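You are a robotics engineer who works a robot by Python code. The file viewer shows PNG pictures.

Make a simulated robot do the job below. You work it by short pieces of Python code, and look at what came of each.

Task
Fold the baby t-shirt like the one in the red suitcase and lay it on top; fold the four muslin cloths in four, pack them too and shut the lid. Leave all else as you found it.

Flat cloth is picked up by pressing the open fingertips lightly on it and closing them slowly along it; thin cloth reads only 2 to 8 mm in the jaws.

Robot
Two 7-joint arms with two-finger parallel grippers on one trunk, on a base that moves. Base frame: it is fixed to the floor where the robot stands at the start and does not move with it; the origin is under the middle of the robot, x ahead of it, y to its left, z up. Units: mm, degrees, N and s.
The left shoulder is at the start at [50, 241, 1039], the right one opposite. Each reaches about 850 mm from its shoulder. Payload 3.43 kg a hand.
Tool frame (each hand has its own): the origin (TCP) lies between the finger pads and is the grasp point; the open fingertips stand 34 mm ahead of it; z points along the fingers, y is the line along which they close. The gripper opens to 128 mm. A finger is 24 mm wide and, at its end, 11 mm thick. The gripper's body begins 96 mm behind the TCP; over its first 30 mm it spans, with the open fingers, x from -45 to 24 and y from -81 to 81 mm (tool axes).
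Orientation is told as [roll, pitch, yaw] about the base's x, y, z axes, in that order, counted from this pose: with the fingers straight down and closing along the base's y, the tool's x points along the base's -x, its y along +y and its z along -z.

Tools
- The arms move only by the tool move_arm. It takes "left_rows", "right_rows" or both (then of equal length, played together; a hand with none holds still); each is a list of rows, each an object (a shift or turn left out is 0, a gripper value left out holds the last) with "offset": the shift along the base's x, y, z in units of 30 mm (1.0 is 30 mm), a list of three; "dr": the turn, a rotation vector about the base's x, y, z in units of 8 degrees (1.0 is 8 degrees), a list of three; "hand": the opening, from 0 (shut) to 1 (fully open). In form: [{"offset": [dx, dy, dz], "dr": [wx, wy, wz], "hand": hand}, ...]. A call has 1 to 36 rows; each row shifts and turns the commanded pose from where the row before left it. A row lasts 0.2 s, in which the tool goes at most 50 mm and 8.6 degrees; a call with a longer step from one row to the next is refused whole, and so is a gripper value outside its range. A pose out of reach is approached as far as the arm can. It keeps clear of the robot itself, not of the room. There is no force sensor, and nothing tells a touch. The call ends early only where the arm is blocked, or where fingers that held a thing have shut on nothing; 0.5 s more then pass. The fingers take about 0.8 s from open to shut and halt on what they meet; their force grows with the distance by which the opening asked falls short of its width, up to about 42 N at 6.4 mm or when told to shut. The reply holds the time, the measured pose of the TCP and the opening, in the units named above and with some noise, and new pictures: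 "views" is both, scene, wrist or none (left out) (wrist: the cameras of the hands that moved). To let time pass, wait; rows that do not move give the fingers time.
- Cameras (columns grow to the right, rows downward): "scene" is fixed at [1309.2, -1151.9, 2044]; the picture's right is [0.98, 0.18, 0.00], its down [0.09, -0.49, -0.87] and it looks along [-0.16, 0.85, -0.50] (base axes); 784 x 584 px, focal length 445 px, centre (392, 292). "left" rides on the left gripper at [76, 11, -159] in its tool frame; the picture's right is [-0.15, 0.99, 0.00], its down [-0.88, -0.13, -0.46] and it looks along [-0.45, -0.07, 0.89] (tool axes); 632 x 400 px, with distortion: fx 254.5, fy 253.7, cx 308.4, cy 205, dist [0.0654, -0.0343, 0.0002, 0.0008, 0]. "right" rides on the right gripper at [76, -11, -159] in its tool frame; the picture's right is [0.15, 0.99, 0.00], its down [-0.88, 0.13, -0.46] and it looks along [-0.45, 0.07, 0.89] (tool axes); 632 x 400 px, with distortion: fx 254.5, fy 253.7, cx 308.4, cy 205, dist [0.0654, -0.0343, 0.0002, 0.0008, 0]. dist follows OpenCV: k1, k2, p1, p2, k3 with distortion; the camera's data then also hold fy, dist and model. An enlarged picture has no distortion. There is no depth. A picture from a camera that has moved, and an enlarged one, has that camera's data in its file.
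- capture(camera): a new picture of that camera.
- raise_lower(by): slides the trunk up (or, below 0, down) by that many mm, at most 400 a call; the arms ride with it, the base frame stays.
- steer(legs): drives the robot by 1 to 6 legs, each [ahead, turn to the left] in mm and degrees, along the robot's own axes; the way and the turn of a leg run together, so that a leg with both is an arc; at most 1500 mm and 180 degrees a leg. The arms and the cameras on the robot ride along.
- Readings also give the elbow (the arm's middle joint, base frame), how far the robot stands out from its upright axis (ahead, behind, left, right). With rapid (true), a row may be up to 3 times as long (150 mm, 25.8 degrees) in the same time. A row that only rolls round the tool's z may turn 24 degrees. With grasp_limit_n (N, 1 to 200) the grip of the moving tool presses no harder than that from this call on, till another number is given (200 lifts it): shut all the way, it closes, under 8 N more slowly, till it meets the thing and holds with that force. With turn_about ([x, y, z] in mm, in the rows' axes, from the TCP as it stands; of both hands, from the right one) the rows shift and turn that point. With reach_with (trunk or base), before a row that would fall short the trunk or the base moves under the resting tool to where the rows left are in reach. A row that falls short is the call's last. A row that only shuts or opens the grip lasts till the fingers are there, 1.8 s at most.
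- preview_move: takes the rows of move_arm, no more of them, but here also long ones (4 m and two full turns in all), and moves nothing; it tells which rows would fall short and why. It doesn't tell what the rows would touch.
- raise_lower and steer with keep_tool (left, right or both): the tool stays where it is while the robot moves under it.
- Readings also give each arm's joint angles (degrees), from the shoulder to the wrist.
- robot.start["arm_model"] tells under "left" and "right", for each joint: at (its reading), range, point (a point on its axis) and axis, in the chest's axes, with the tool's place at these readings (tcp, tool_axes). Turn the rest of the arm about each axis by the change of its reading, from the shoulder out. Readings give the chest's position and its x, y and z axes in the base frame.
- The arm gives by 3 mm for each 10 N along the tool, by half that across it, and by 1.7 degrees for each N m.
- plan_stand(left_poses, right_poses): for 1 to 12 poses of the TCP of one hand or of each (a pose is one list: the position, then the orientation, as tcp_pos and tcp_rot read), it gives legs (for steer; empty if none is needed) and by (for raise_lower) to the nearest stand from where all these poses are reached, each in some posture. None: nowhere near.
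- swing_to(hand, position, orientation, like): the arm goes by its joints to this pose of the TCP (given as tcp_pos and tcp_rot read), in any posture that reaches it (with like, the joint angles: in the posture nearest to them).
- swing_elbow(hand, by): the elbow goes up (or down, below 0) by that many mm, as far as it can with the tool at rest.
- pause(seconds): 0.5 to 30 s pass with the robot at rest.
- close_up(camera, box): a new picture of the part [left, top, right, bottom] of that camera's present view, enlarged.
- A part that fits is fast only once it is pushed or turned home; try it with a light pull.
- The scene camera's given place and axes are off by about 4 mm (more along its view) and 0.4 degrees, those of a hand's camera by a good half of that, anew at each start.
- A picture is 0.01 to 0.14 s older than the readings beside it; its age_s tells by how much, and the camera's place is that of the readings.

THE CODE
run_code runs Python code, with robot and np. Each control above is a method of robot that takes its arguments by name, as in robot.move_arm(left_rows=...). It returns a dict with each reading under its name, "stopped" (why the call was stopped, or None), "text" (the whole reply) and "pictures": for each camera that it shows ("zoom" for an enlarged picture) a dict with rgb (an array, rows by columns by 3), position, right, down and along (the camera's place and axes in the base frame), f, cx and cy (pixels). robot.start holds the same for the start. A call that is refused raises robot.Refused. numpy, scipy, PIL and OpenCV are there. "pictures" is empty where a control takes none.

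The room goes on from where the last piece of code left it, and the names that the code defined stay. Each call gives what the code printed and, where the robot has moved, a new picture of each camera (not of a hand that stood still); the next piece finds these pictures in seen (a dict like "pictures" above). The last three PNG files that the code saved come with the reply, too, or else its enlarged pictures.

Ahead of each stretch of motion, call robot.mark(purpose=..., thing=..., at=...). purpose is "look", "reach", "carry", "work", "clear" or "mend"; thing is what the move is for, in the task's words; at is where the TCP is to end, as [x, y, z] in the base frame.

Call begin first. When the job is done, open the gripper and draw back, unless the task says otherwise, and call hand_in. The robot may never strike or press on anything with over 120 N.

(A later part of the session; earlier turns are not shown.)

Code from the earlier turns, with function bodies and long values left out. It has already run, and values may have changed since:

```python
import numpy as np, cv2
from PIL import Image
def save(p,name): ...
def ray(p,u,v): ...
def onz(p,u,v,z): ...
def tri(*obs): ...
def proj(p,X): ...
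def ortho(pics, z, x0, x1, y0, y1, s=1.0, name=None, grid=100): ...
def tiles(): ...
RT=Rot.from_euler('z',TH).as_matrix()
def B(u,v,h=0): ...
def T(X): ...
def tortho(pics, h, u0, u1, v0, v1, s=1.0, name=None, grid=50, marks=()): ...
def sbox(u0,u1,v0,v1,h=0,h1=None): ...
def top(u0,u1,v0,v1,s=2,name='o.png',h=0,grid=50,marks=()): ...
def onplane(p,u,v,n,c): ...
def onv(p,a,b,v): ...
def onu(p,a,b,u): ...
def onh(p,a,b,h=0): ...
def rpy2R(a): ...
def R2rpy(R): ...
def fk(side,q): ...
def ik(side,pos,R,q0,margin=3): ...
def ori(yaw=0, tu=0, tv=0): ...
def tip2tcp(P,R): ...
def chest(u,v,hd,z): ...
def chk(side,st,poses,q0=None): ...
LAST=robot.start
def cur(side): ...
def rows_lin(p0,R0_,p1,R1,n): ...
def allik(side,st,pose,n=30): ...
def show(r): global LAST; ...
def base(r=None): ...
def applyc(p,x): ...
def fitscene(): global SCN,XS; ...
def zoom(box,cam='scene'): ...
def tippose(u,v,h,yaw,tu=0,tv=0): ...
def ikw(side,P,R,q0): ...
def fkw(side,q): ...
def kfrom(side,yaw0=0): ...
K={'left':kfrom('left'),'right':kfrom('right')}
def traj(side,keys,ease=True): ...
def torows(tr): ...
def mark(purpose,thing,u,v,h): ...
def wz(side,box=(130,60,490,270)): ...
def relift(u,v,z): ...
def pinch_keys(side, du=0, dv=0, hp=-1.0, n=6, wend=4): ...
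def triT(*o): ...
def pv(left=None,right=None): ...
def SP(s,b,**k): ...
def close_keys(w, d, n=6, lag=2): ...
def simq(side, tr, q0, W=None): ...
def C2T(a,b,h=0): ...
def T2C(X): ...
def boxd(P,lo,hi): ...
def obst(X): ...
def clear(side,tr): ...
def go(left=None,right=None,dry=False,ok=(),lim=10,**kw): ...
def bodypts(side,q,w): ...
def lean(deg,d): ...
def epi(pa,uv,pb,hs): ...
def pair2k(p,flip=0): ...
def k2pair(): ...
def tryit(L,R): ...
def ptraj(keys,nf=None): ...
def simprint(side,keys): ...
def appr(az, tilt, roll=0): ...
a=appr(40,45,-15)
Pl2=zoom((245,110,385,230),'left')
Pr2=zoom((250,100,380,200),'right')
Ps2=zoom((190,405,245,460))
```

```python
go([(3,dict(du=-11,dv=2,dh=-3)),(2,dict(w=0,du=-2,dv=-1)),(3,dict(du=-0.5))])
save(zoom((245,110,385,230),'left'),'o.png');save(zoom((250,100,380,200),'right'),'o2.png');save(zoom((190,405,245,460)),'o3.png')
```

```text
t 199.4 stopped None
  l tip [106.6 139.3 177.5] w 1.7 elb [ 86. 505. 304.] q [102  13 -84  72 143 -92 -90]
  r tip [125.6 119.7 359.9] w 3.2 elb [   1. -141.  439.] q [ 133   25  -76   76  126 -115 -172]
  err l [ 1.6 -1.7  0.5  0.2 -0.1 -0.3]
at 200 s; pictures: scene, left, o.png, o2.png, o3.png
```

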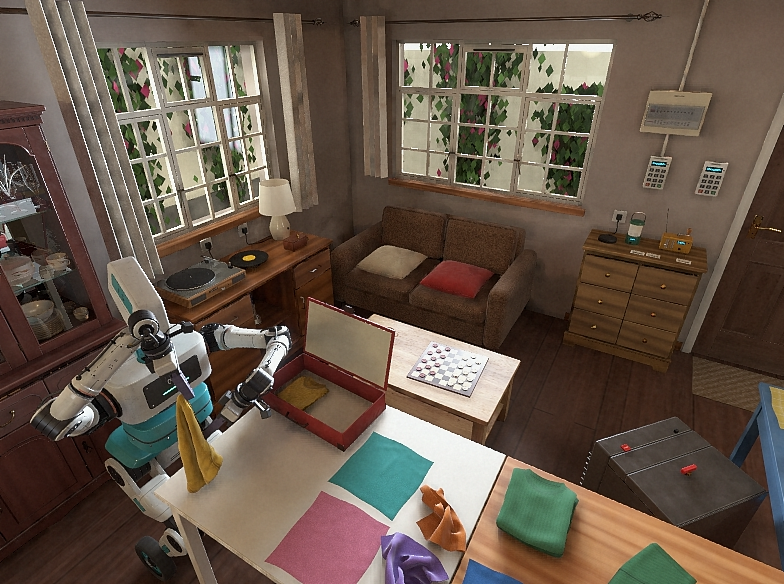

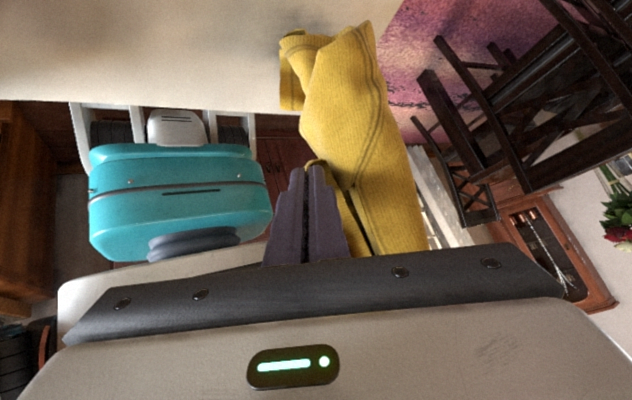

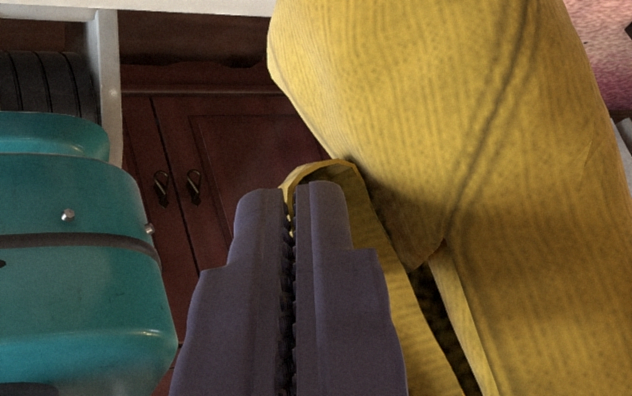

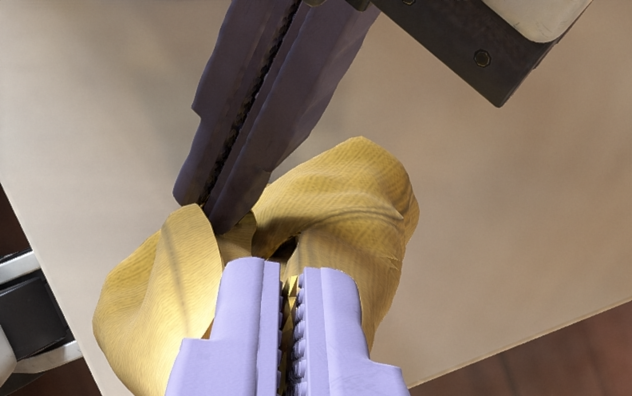

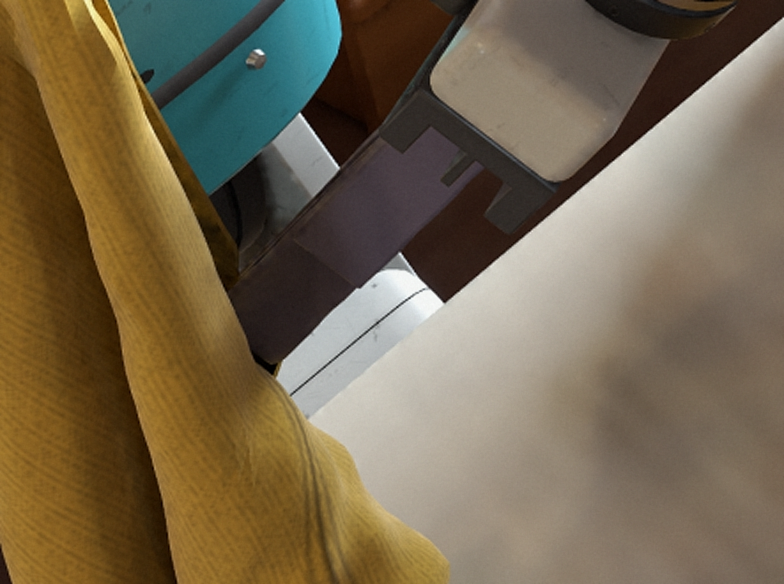

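```python
n=32;t=np.arange(n+1)/n;s=t*t*(3-2*t);s2=np.clip(0.65*t+0.35*s,0,1)
R=K['right']+s[:,None]*(np.array([108,55,368,0,18,-8,0])-K['right']);R[:,3]=240+s2*(25-240)
d0=K['left'][:3]-K['right'][:3];r0=np.linalg.norm(d0);a0=np.arctan2(d0[2],d0[0]);a0=a0-2*np.pi if a0>0 else a0
sa=np.clip(t/0.85,0,1);sa=sa*sa*(3-2*sa);al=a0*(1-sa);rr=r0+(188-r0)*sa-8*np.sin(np.pi*sa)
L=K['left']+s[:,None]*(np.array([0,0,0,-180,24,-28,0])-K['left'])
L[:,0]=R[:,0]+rr*np.cos(al);L[:,2]=R[:,2]+rr*np.sin(al);L[:,1]=R[:,1]+d0[1]*(1-sa);L[0]=K['left']
go(L,R,dry=True)
```

```text
left clearance {} end q [ 131.  -12.  -91.   32.  121.  -81. -129.] elb [ 14. 371. 436.] ikerr 10
right clearance {} end q [ 167.   24. -117.   88.  137. -103.   27.] elb [-134. -142.  520.] ikerr 13
left rows 32 max step 16 mm 3.2 deg
right rows 32 max step 3 mm 7.9 deg
PREVIEW: left hand would fall short: row 17, 18, 19, 20, 21, 22 (row 17: the arm would meet the robot's body; short by 7.0 mm and 1.0 degrees; another posture of the arm reaches the last pose; with reach_with the robot looks for a place from which the rows are in reach)
at 200 s; pictures: scene
```

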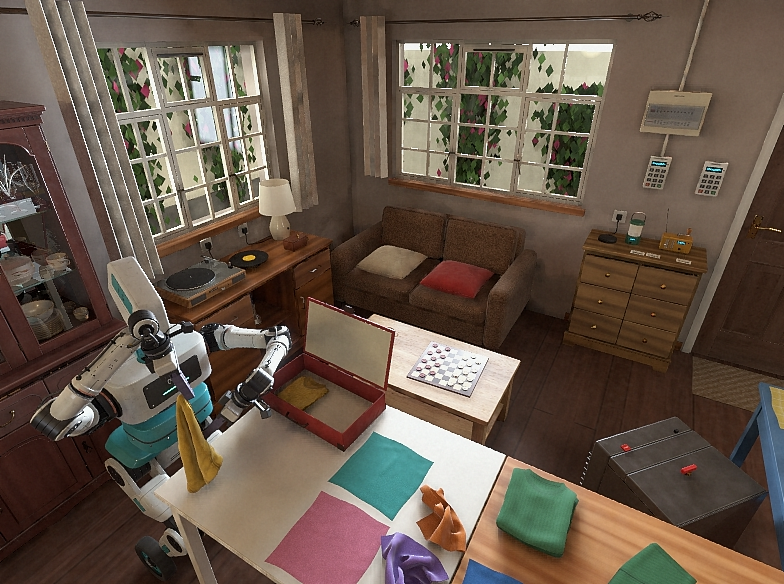

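```python
R=K['right']+s[:,None]*(np.array([105,55,368,0,18,-8,0])-K['right']);R[:,3]=240+s2*(25-240)
so=np.clip(t/0.7,0,1);so=so*so*(3-2*so)
L=K['left']+so[:,None]*(np.array([0,0,0,-178,25,-30,0])-K['left'])
az=np.radians(35)*np.sin(np.pi*sa)
L[:,0]=R[:,0]+rr*np.cos(al)*np.cos(az);L[:,2]=R[:,2]+rr*np.sin(al);L[:,1]=R[:,1]+d0[1]*(1-sa)+rr*np.maximum(0,np.cos(al))*np.sin(az);L[0]=K['left']
print(tryit(L,R))
go(L,R)
save(zoom((150,400,290,560)),'o3.png');save(zoom((180,60,440,260),'left'),'o.png');save(zoom((180,60,440,260),'right'),'o2.png')
```

```text
every row is in reach
t 207.1 stopped None
  l tip [294.8  54.2 367.4] w 1.7 elb [ 27. 390. 426.] q [ 127   -8  -82   40  110  -80 -122]
  r tip [105.9  54.8 367.7] w 2.9 elb [-114. -151.  510.] q [ 162   26 -109   89  133 -106   31]
  err l [ 1.8 -0.8 -0.6  0.3 -0.1  0.2]
  err r [ 0.9 -0.2 -0.3 -0.2 -0.1 -0.1]
at 208 s; pictures: scene, right, left, o3.png, o.png, o2.png
```

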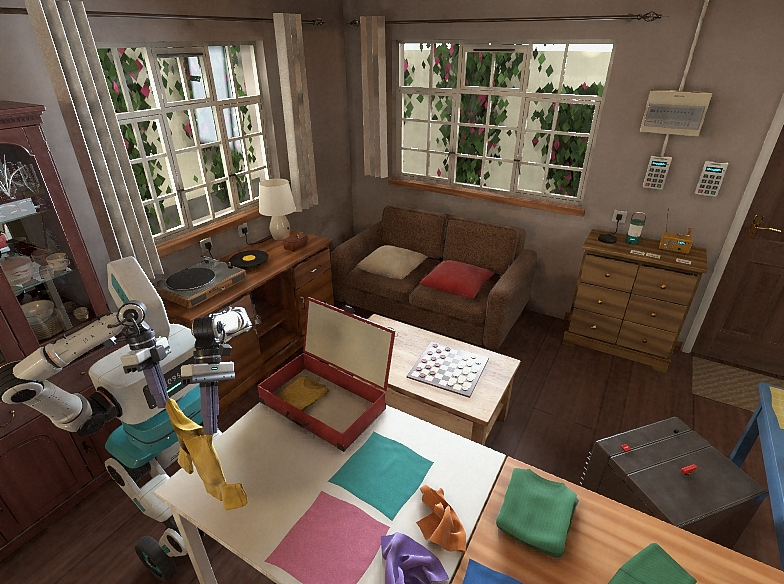

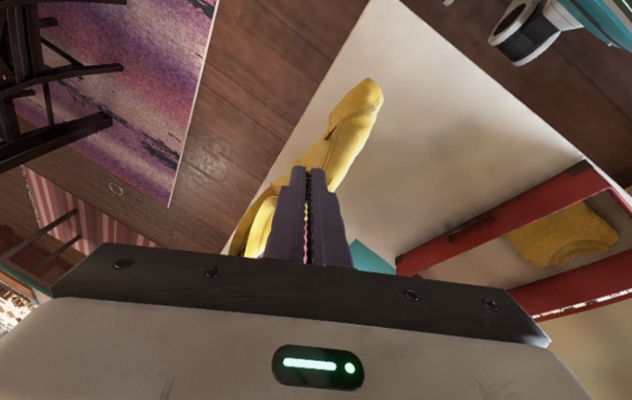

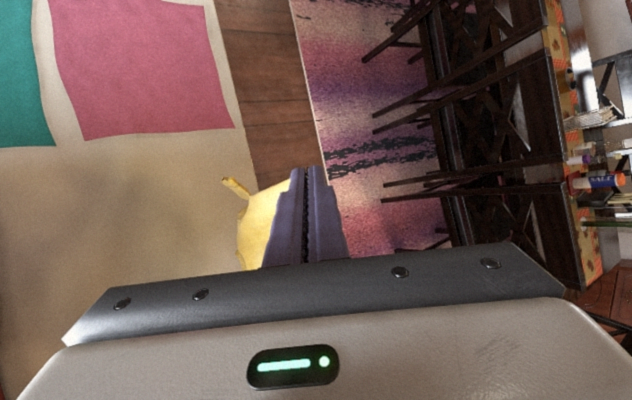

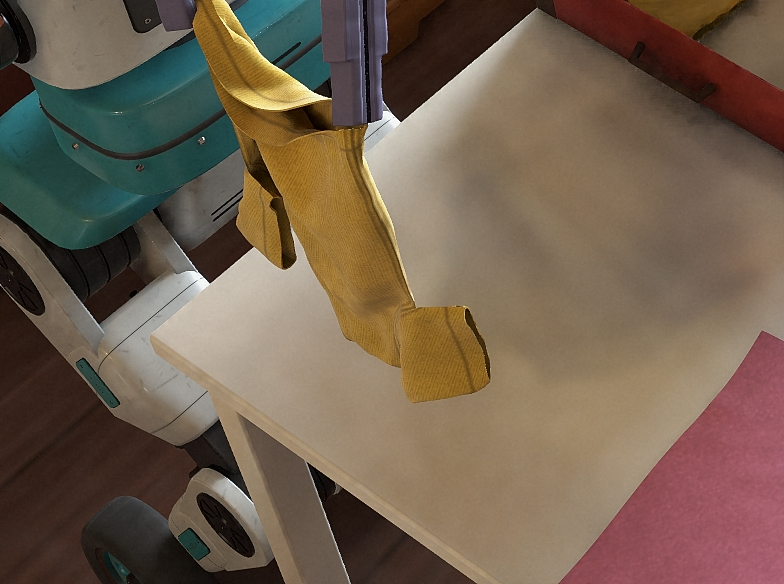

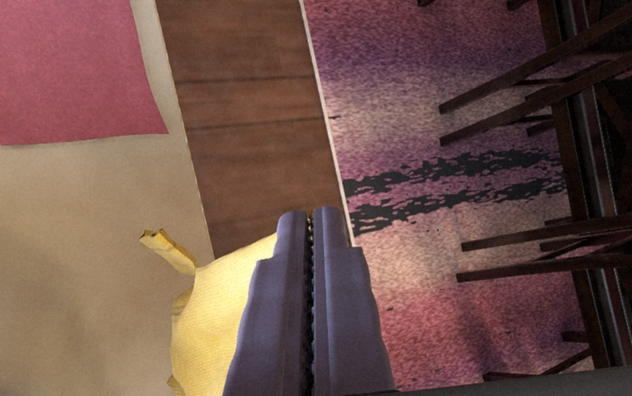

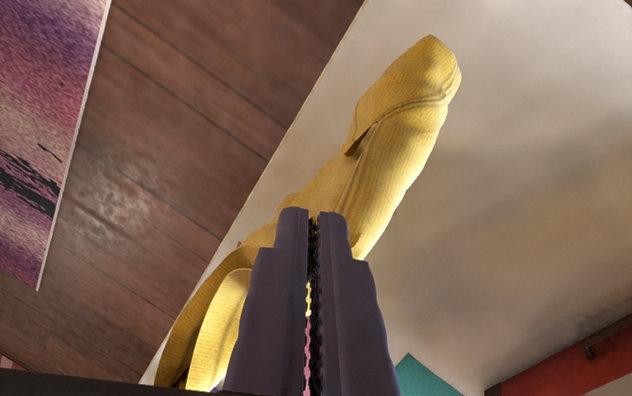

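```python
Kl=[(6,dict(u=315,v=110,h=372,tv=-20,tu=27)),(12,dict(u=322,v=362,h=368,tv=12,tu=27,yaw=-180))]
Kr=[(6,dict(u=85,v=110,h=372,tv=3,yaw=15)),(12,dict(u=80,v=362,h=368,tv=38,tu=8,yaw=5))]
go(Kl,Kr)
save(zoom((195,325,345,475)),'o3.png');save(zoom((180,60,440,260),'left'),'o.png');save(zoom((180,60,440,260),'right'),'o2.png')
```

```text
t 212.0 stopped None
  l tip [322.9 361.3 367.8] w 1.7 elb [ 10. 485. 453.] q [ 134   10  -97   50   96 -105 -144]
  r tip [ 80.5 361.6 367.9] w 2.9 elb [-17. -81. 478.] q [141  13 -88  84 139 -68  75]
  err l [ 0.9 -0.7 -0.2  0.1 -0.  -0.1]
  err r [ 0.5 -0.4 -0.1 -0.2  0.1  0.1]
at 214 s; pictures: scene, right, left, o3.png, o.png, o2.png
```

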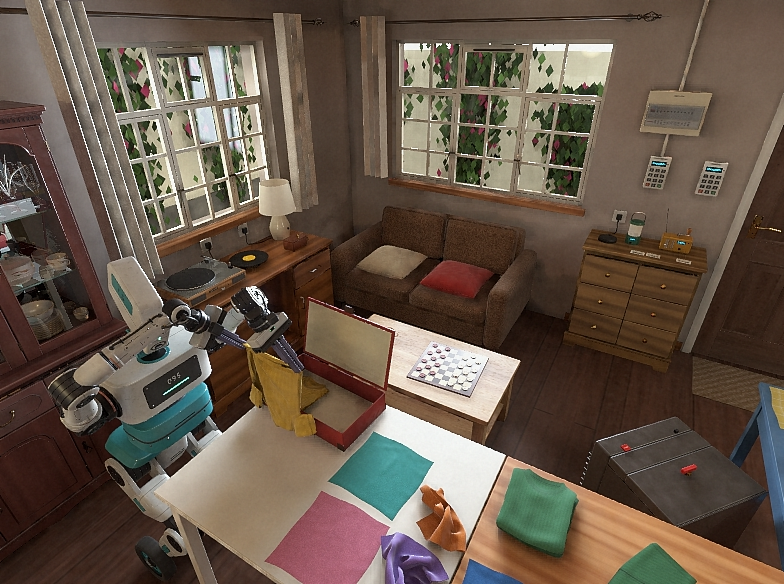

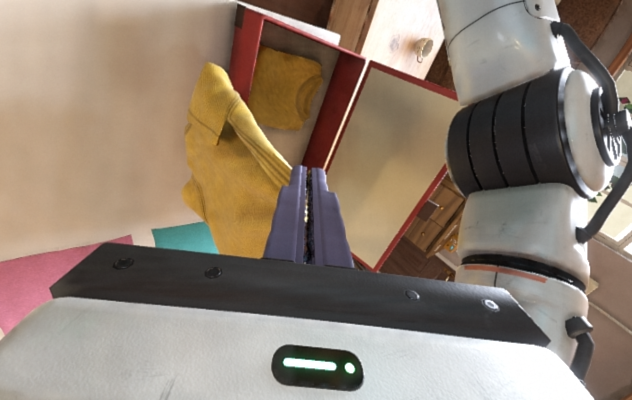

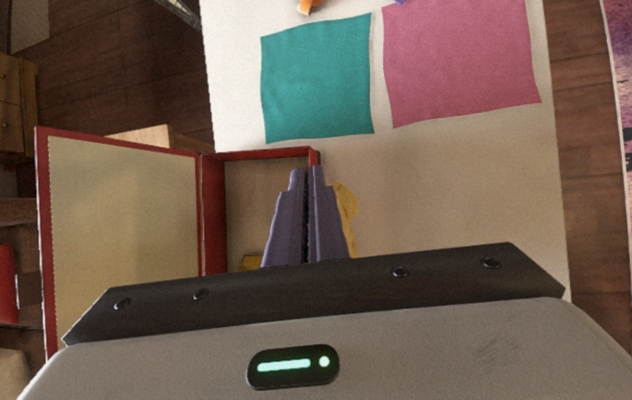

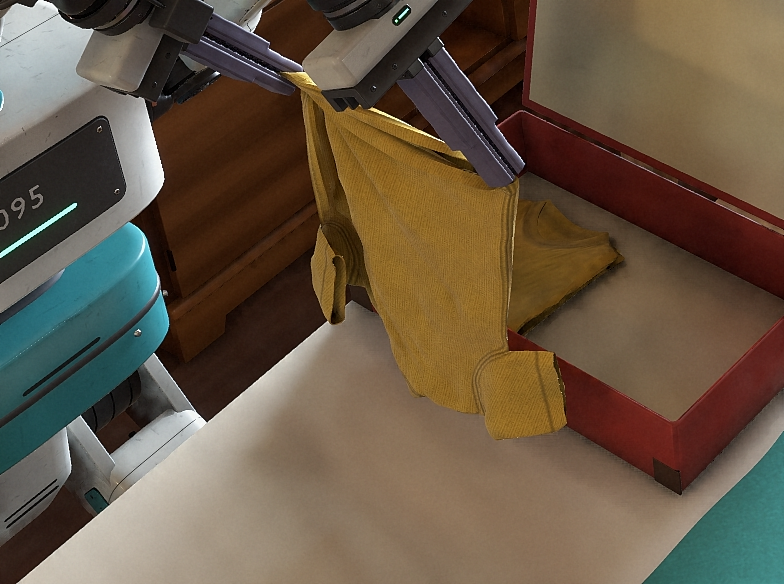

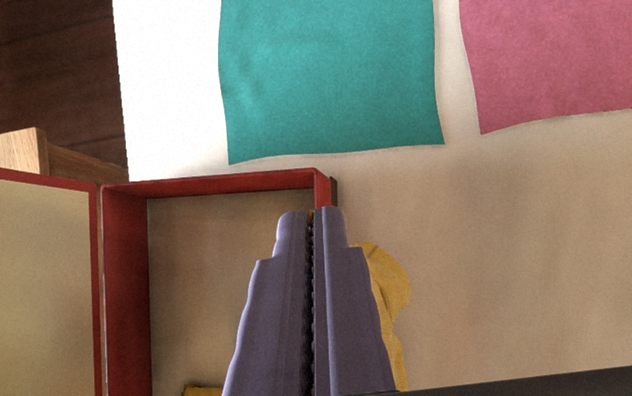

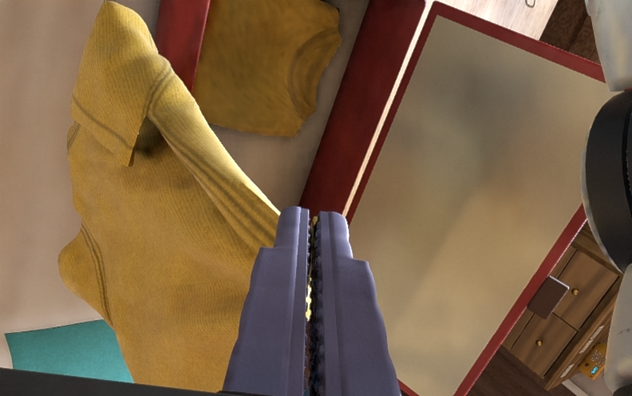

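```python
mark('mend','baby t-shirt',80,22,12)
Kl=[(3,dict(v=352,h=325)),(5,dict(v=250,h=220,tv=4)),(5,dict(v=135,h=108,tv=-6,tu=29)),(7,dict(v=22,h=14,tv=-16,tu=30,u=324))]
Kr=[(3,dict(v=352,h=325)),(5,dict(v=250,h=220,tv=28)),(5,dict(v=135,h=108,tv=24,tu=4)),(7,dict(v=22,h=14,tv=22,tu=0,u=78))]
go(Kl,Kr)
p=top(-30,470,-30,450,2,'o.png',h=4);save(zoom((170,420,330,545)),'o2.png')
```

```text
t 219.6 stopped None
  l tip [325.5  20.7  14. ] w 1.7 elb [ 82. 367. 287.] q [ 100  -12 -105   63   79  -57  -97]
  r tip [78.5 22.  13.2] w 2.9 elb [-102. -319.  290.] q [ 120   71 -118  130  111  -66   48]
  err l [ 1.5 -1.3  0.   0.1  0.1 -0. ]
  err r [ 0.5  0.  -0.8  0.  -0.2  0.3]
at 220 s; pictures: scene, right, left, o.png, o2.png
```

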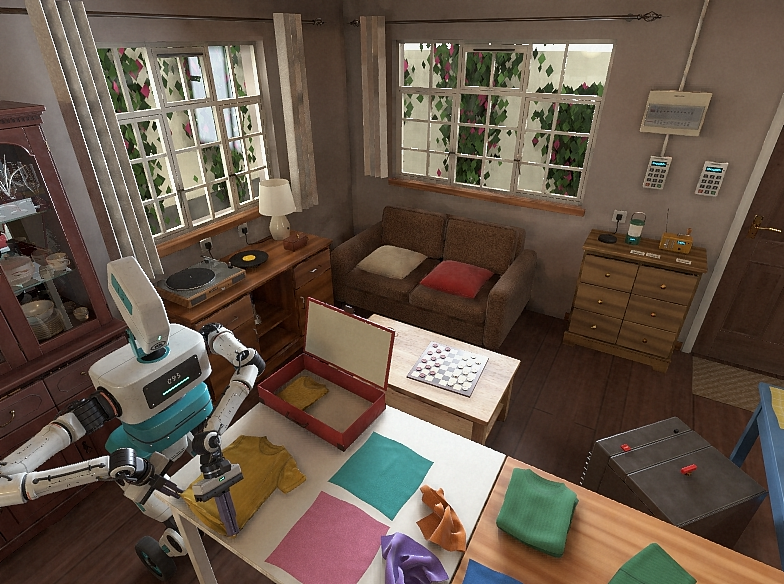

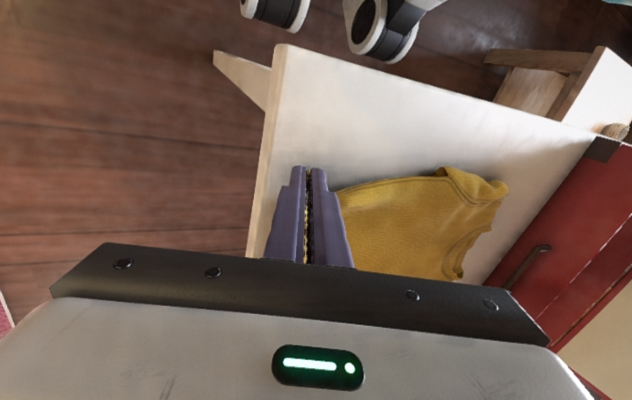

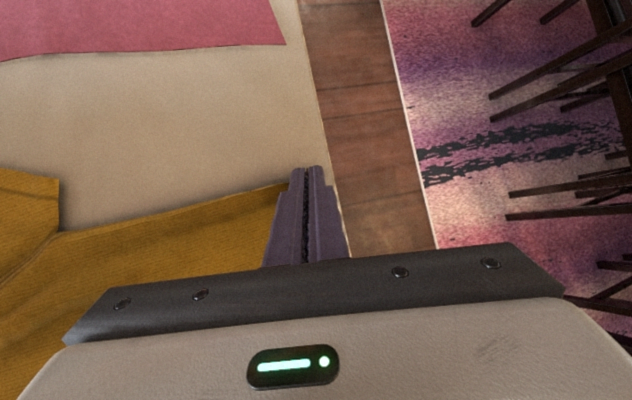

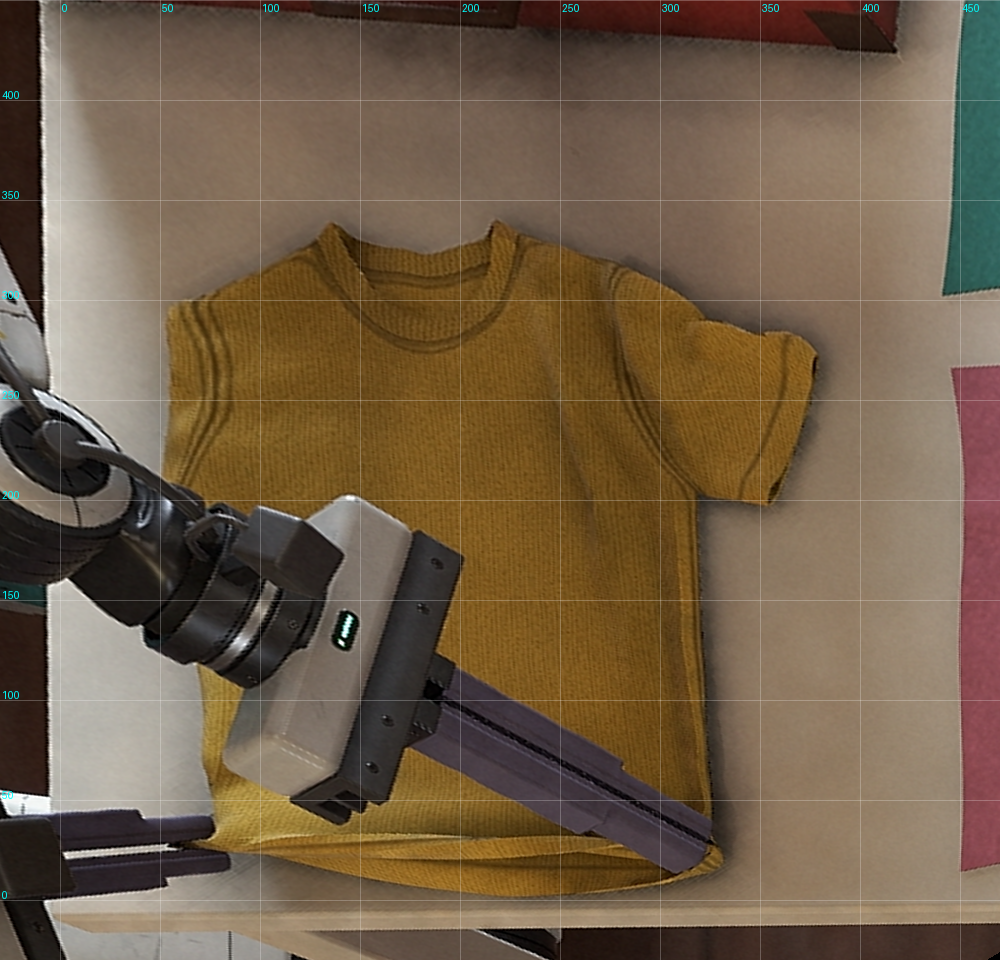

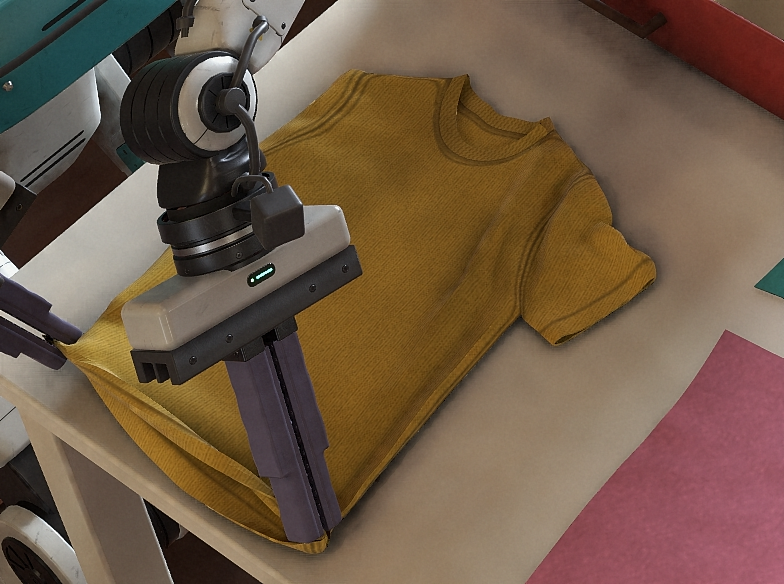

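```python
print(K)
top(-20,460,-20,460,2,'a.png',3)
```

```text
{'left': array([ 324.,   22.,   14., -180.,   30.,  -16.,    0.]), 'right': array([78., 22., 14.,  5.,  0., 22.,  0.])}
at 220 s; pictures: a.png
```

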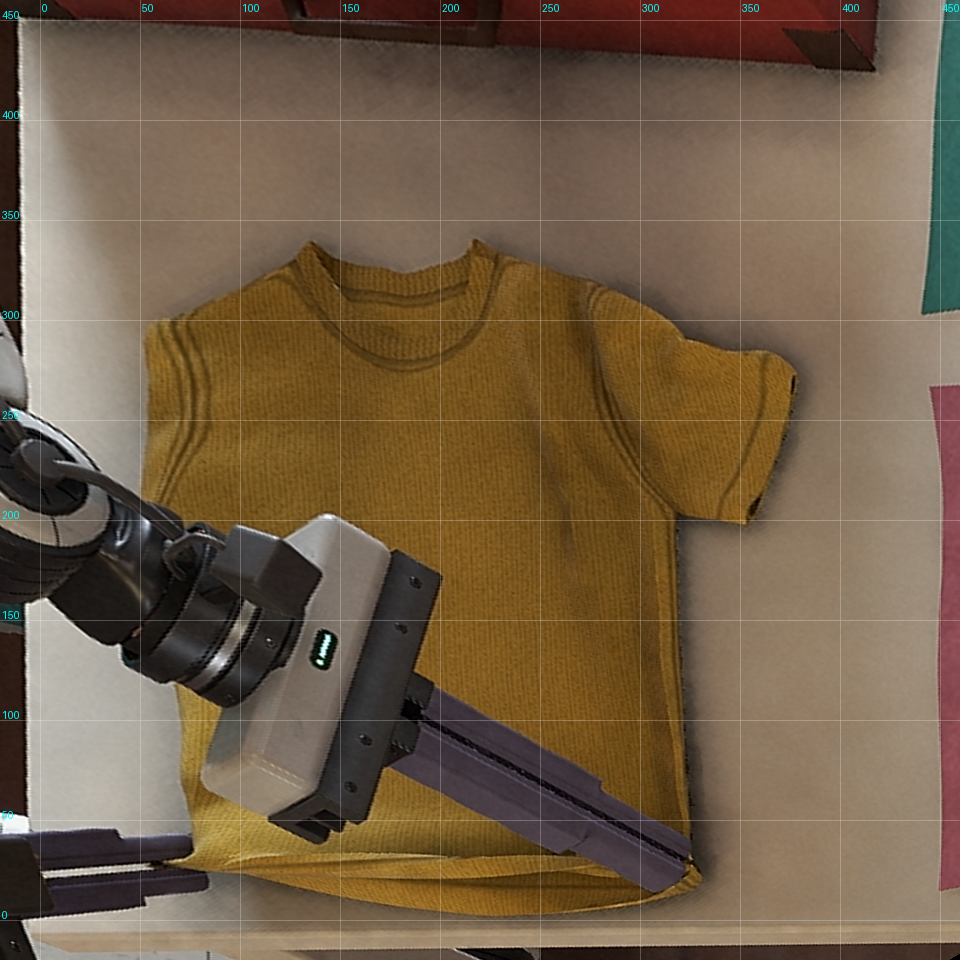

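```python
p=robot.capture(camera='scene')['pictures']['scene'];Image.fromarray(p['rgb']).save('s.png')
a=robot.capture(camera='left')['pictures']['left'];b=robot.capture(camera='right')['pictures']['right']
Image.fromarray(np.vstack([a['rgb'],b['rgb']])).resize((948,1200)).save('w.png')
top(-20,460,400,760,2,'a.png',22)
```

```text
at 220 s; pictures: s.png, w.png, a.png
```

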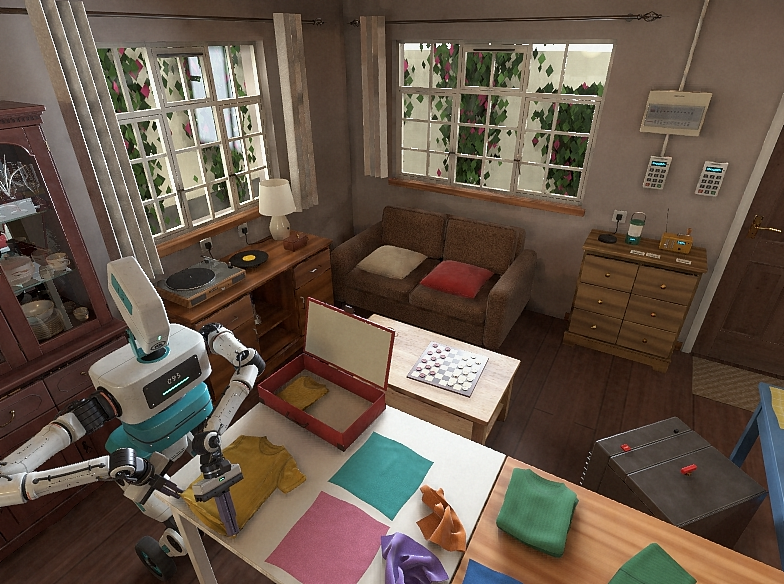

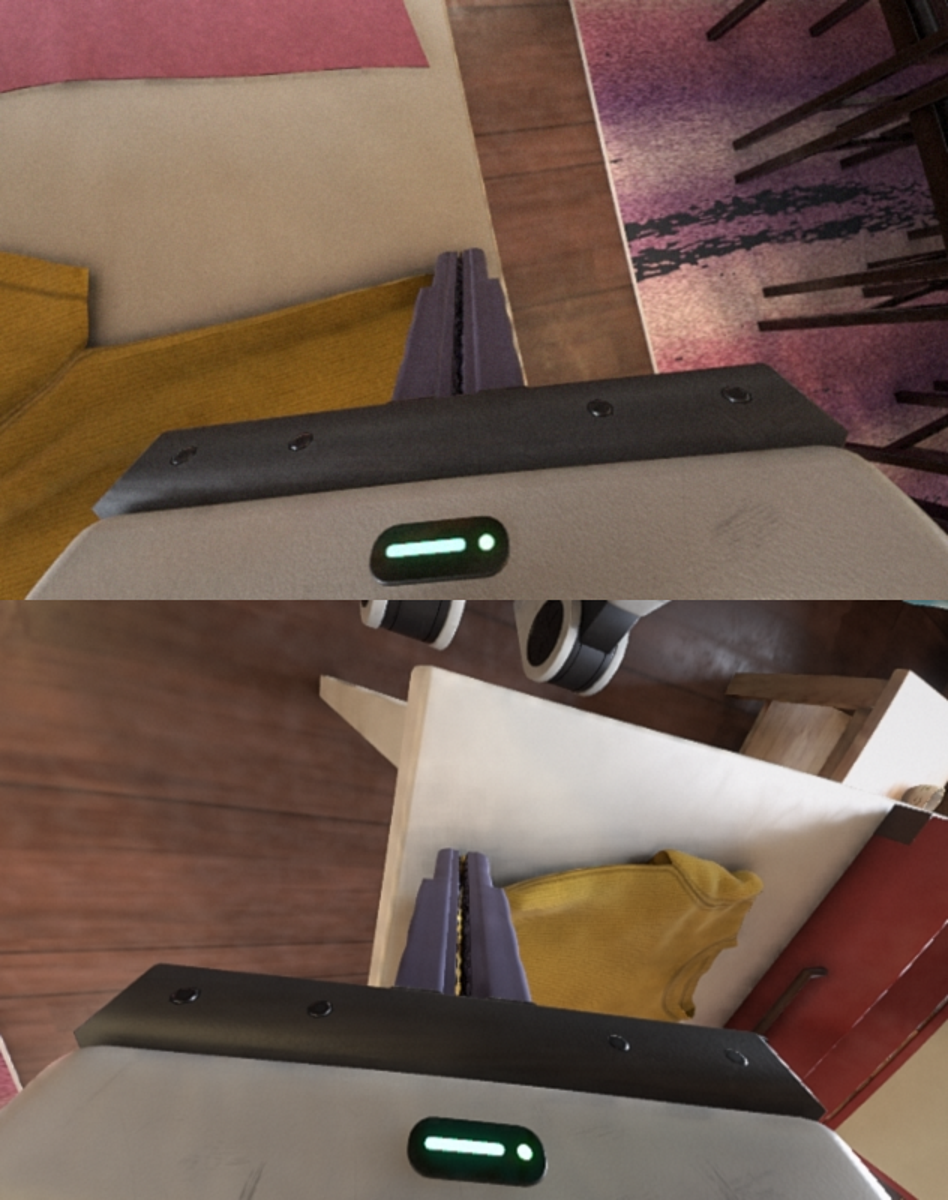

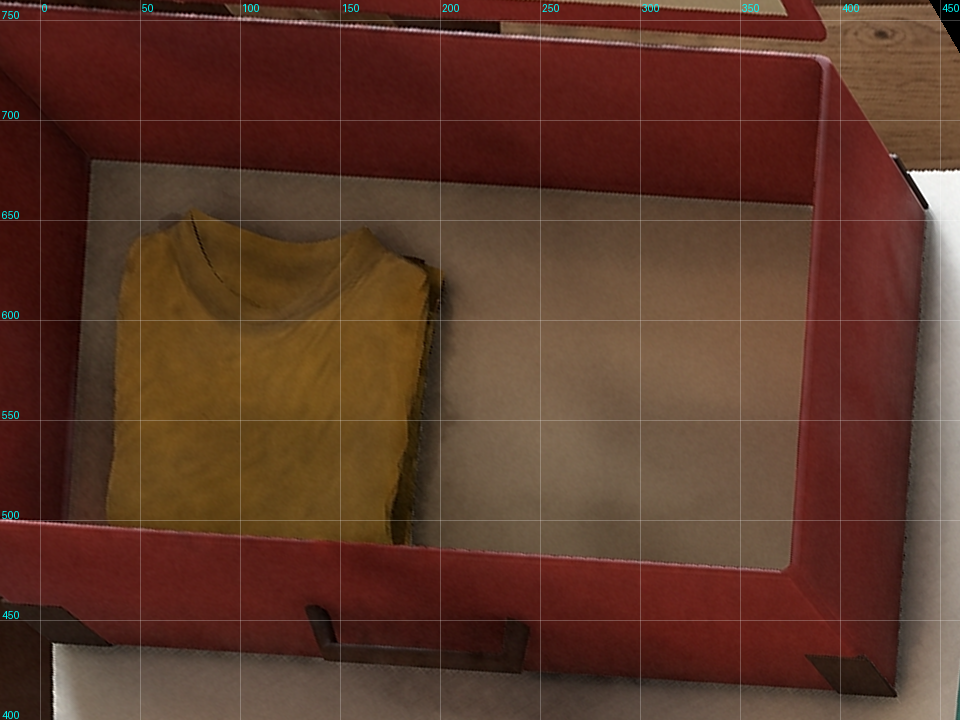

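```python
Lk=[(3,dict(h=6,tv=0,tu=22,v=18)),(3,dict(w=36,dh=1)),(1,dict(dh=1)),(3,dict(h=50,v=30,yaw=-170,tu=22)),(11,dict(u=255,v=280,h=75,yaw=-90,tu=10,tv=0,w=50)),(3,dict(h=60))]
Rk=[(3,dict(h=6,v=18)),(3,dict(w=36,dh=1)),(1,dict(dh=1)),(3,dict(h=45,v=10,yaw=12)),(11,dict(u=255,v=20,h=70,yaw=85,tu=10,tv=0,w=50)),(3,dict(u=272,h=60,yaw=90))]
go(Lk,Rk,dry=True)
```

```text
left clearance {} end q [ 97.  21. -84.  89.  87. -95. -23.] elb [ 80. 548. 278.] ikerr 53
right clearance {} end q [ 116.   38. -111.   94.  102.  -79.  -37.] elb [  26. -204.  346.] ikerr 0
left rows 24 max step 34 mm 10.1 deg
right rows 24 max step 22 mm 9.4 deg
PREVIEW: left hand would fall short: row 2, 3, 4, 5, 6, 7, 8, 9, 10, 11, 12, 13 (row 2: the arm would meet the robot's body; short by 7.0 mm and 9.0 degrees; another posture of the arm reaches the last pose; with reach_with the robot looks for a place from which the rows are in reach)
at 220 s; pictures: scene
```

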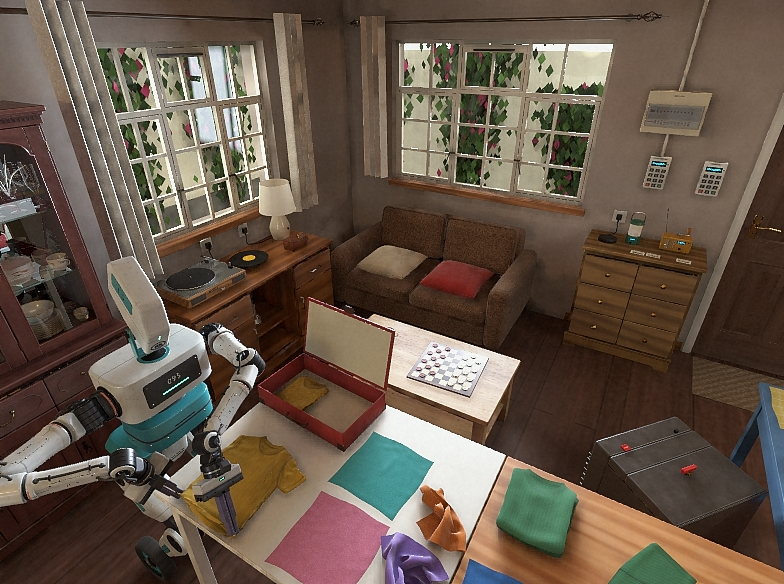

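```python
Lk=[(2,dict(h=8,v=20)),(3,dict(w=36,dh=1)),(1,dict(dh=1)),(3,dict(h=50,v=24,yaw=-174)),(12,dict(u=255,v=270,h=75,yaw=-97,tu=12,tv=0,w=50)),(3,dict(h=60,v=283,yaw=-90,tu=10))]
Rk=[(2,dict(h=6,v=19)),(3,dict(w=36,dh=1)),(1,dict(dh=1)),(3,dict(h=45,v=10,yaw=12)),(12,dict(u=250,v=20,h=70,yaw=83,tu=10,tv=0,w=50)),(3,dict(u=272,h=60,yaw=90))]
go(Lk,Rk,dry=True)
tl=traj('left',Lk);tr=traj('right',Rk)
print(np.c_[tl[:,:3],tr[:,:3]].round())
```

```text
left clearance {} end q [ 110.   21. -102.   89.  100.  -82.  -24.] elb [ 65. 547. 339.] ikerr 0
right clearance {} end q [ 116.   38. -111.   94.  102.  -79.  -37.] elb [  26. -204.  346.] ikerr 0
left rows 24 max step 29 mm 8.4 deg
right rows 24 max step 19 mm 8.1 deg
PREVIEW: every row is in reach
[[324.  22.  14.  78.  22.  14.]
 [324.  21.  11.  78.  20.  10.]
 [324.  20.   8.  78.  19.   6.]
 [324.  20.   8.  78.  19.   6.]
 [324.  20.   8.  78.  19.   6.]
 [324.  20.   9.  78.  19.   7.]
 [324.  20.  10.  78.  19.   8.]
 [324.  21.  20.  78.  17.  17.]
 [324.  22.  38.  78.  12.  34.]
 [324.  24.  50.  78.  10.  45.]
 [323.  30.  54.  81.  10.  49.]
 [319.  43.  58.  88.  11.  53.]
 [313.  62.  61. 100.  12.  56.]
 [306.  86.  64. 114.  13.  59.]
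 [298. 112.  67. 132.  14.  61.]
 [290. 141.  69. 150.  15.  64.]
 [281. 169.  71. 170.  16.  66.]
 [273. 197.  72. 189.  17.  67.]
 [266. 222.  73. 208.  18.  68.]
 [260. 244.  74. 225.  19.  69.]
 [256. 260.  75. 239.  20.  70.]
 [255. 270.  75. 250.  20.  70.]
 [255. 276.  71. 259.  20.  68.]
 [255. 281.  64. 268.  20.  63.]
 [255. 283.  60. 272.  20.  60.]]
at 220 s; pictures: scene
```

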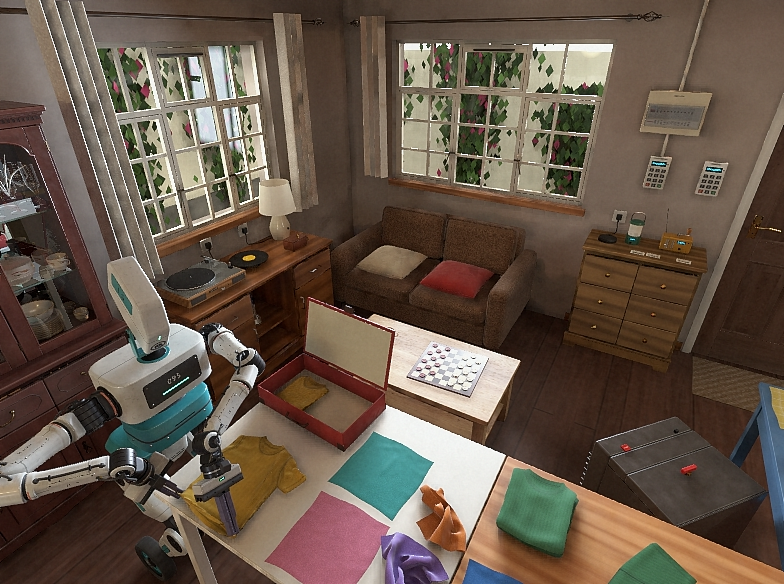

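```python
mark('mend','baby t-shirt',255,283,60)
r=go(Lk,Rk)
top(-20,460,-20,460,2,'a.png',3)
```

```text
t 225.6 stopped None
  l tip [256.3 282.1  60.1] w 49.0 elb [ 65. 546. 339.] q [ 110   21 -102   89  100  -82  -24]
  r tip [272.1  20.   59.7] w 49.6 elb [  26. -203.  348.] q [ 116   37 -111   94  102  -78  -37]
  err l [ 1.3 -0.9  0.1 -0.1  0.2 -0.1]
  err r [ 0.1  0.  -0.3  0.1  0.1 -0.2]
at 226 s; pictures: scene, right, left, a.png
```

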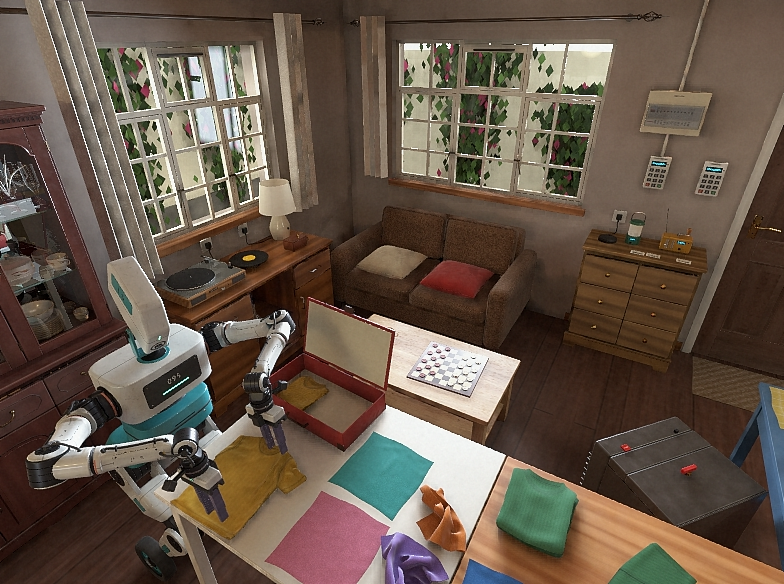

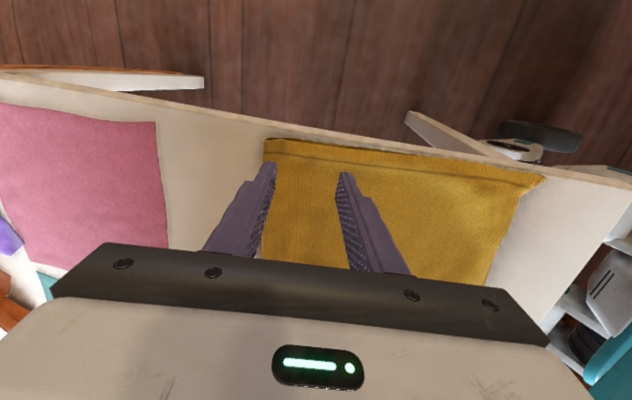

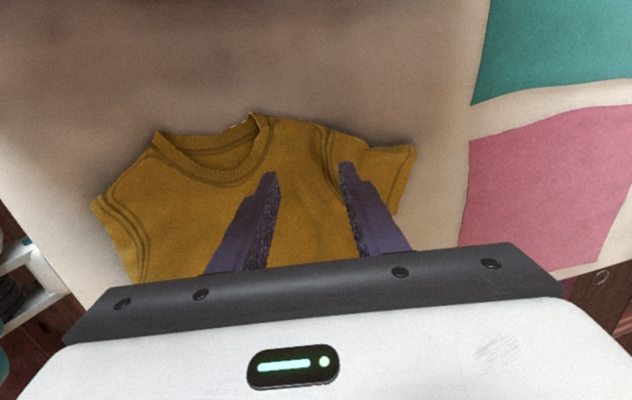

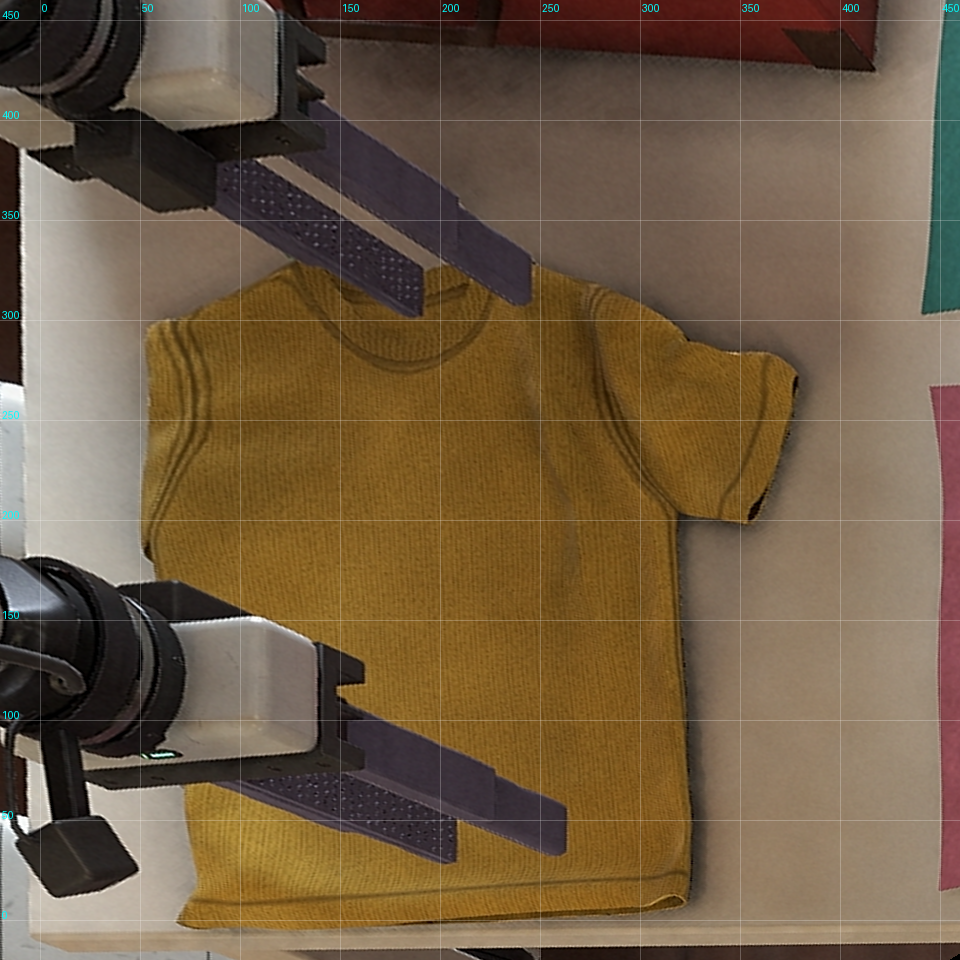

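```python
Lk=[(4,dict(u=255,v=296,h=12,yaw=-86.5,tu=0)),(2,dict(h=-1)),(1,dict(dh=0)),(6,dict(w=0,dh=.5)),(2,dict(dh=.1))]
Rk=[(4,dict(u=272,v=20,h=12,yaw=93.5,tu=0)),(2,dict(h=-1)),(1,dict(dh=0)),(6,dict(w=0,dh=.5)),(2,dict(dh=.1))]
go(Lk,Rk,dry=True)
mark('reach','baby t-shirt',255,296,0)
r=go(Lk,Rk)
Lk=[(4,dict(u=280,v=299,h=70,yaw=-88,tu=8)),(5,dict(u=350,v=304,h=200,yaw=-90,tu=24)),(5,dict(u=415,v=306,h=292,tu=35))]
Rk=[(4,dict(u=292,v=23,h=70,yaw=92,tu=8)),(5,dict(u=354,v=28,h=200,yaw=90,tu=24)),(5,dict(u=415,v=30,h=292,tu=35))]
go(Lk,Rk,dry=True)
```

```text
left clearance {} end q [ 103.   19. -104.   80.  104.  -83.  -29.] elb [ 79. 537. 302.] ikerr 0
right clearance {} end q [ 108.   32. -113.   82.  107.  -80.  -47.] elb [  53. -180.  316.] ikerr 0
left rows 15 max step 15 mm 3.6 deg
right rows 15 max step 15 mm 3.6 deg
PREVIEW: every row is in reach
t 230.8 stopped None
  l tip [256.1 294.5   2.8] w 3.8 elb [ 79. 536. 303.] q [ 103   19 -104   79  104  -83  -30]
  r tip [272.7  20.4   2.7] w 3.8 elb [  53. -180.  318.] q [ 108   32 -113   82  107  -80  -48]
  err l [ 1.1 -1.5  3.2 -0.1 -0.1 -0.4]
  err r [0.7 0.4 3.1 0.2 0.2 0. ]
left clearance {} end q [123.  10. -98.  52.  94. -83. -49.] elb [ 45. 488. 408.] ikerr 0
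right clearance {} end q [ 127.   23. -105.   61.   99.  -79.  -53.] elb [  27. -132.  414.] ikerr 0
left rows 14 max step 31 mm 3.6 deg
right rows 14 max step 30 mm 3.6 deg
PREVIEW: every row is in reach
at 231 s; pictures: scene, right, left
```

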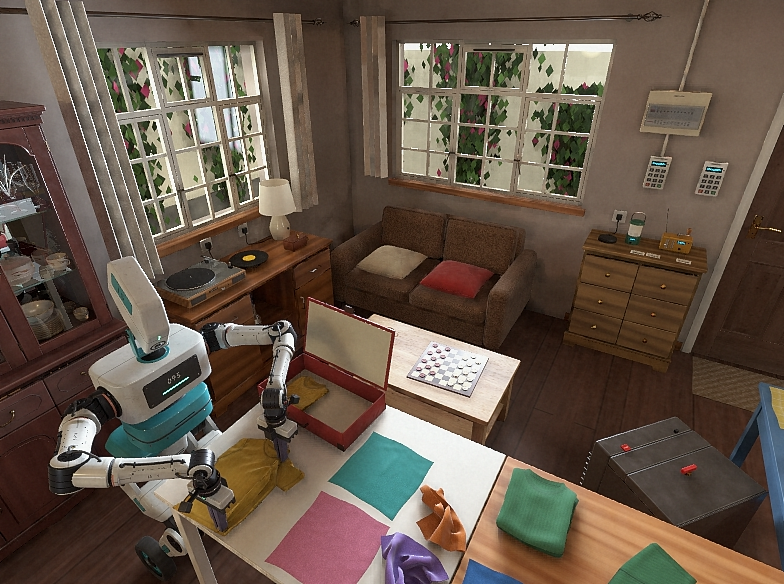

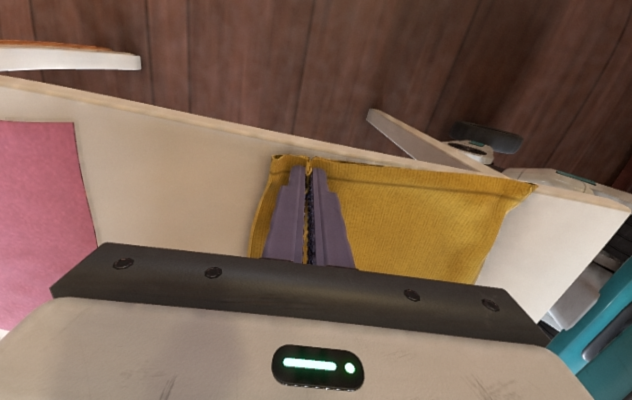

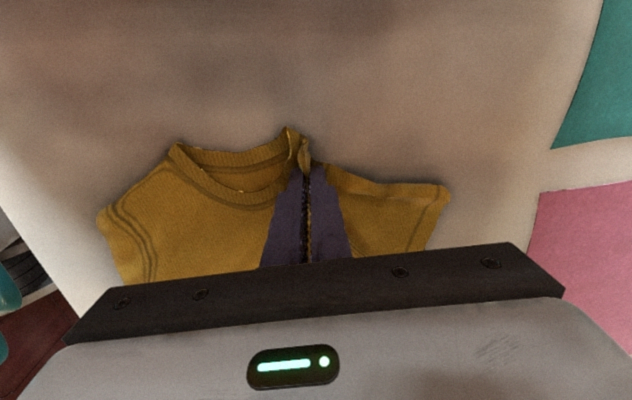

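```python
mark('work','baby t-shirt',415,306,292)
r=go(Lk,Rk)
p=zoom([150,330,390,510]);Image.fromarray(p['rgb']).save('a.png')
```

```text
t 234.1 stopped None
  l tip [416.1 305.  291.6] w 3.8 elb [ 47. 488. 406.] q [123  10 -97  52  93 -83 -48]
  r tip [415.6  29.8 291.2] w 3.8 elb [  29. -132.  412.] q [ 127   23 -104   61   98  -80  -53]
  err l [ 1.1 -1.  -0.4 -0.2  0.2 -0.1]
  err r [ 0.6 -0.2 -0.8  0.1  0.  -0.2]
at 235 s; pictures: scene, right, left, a.png
```

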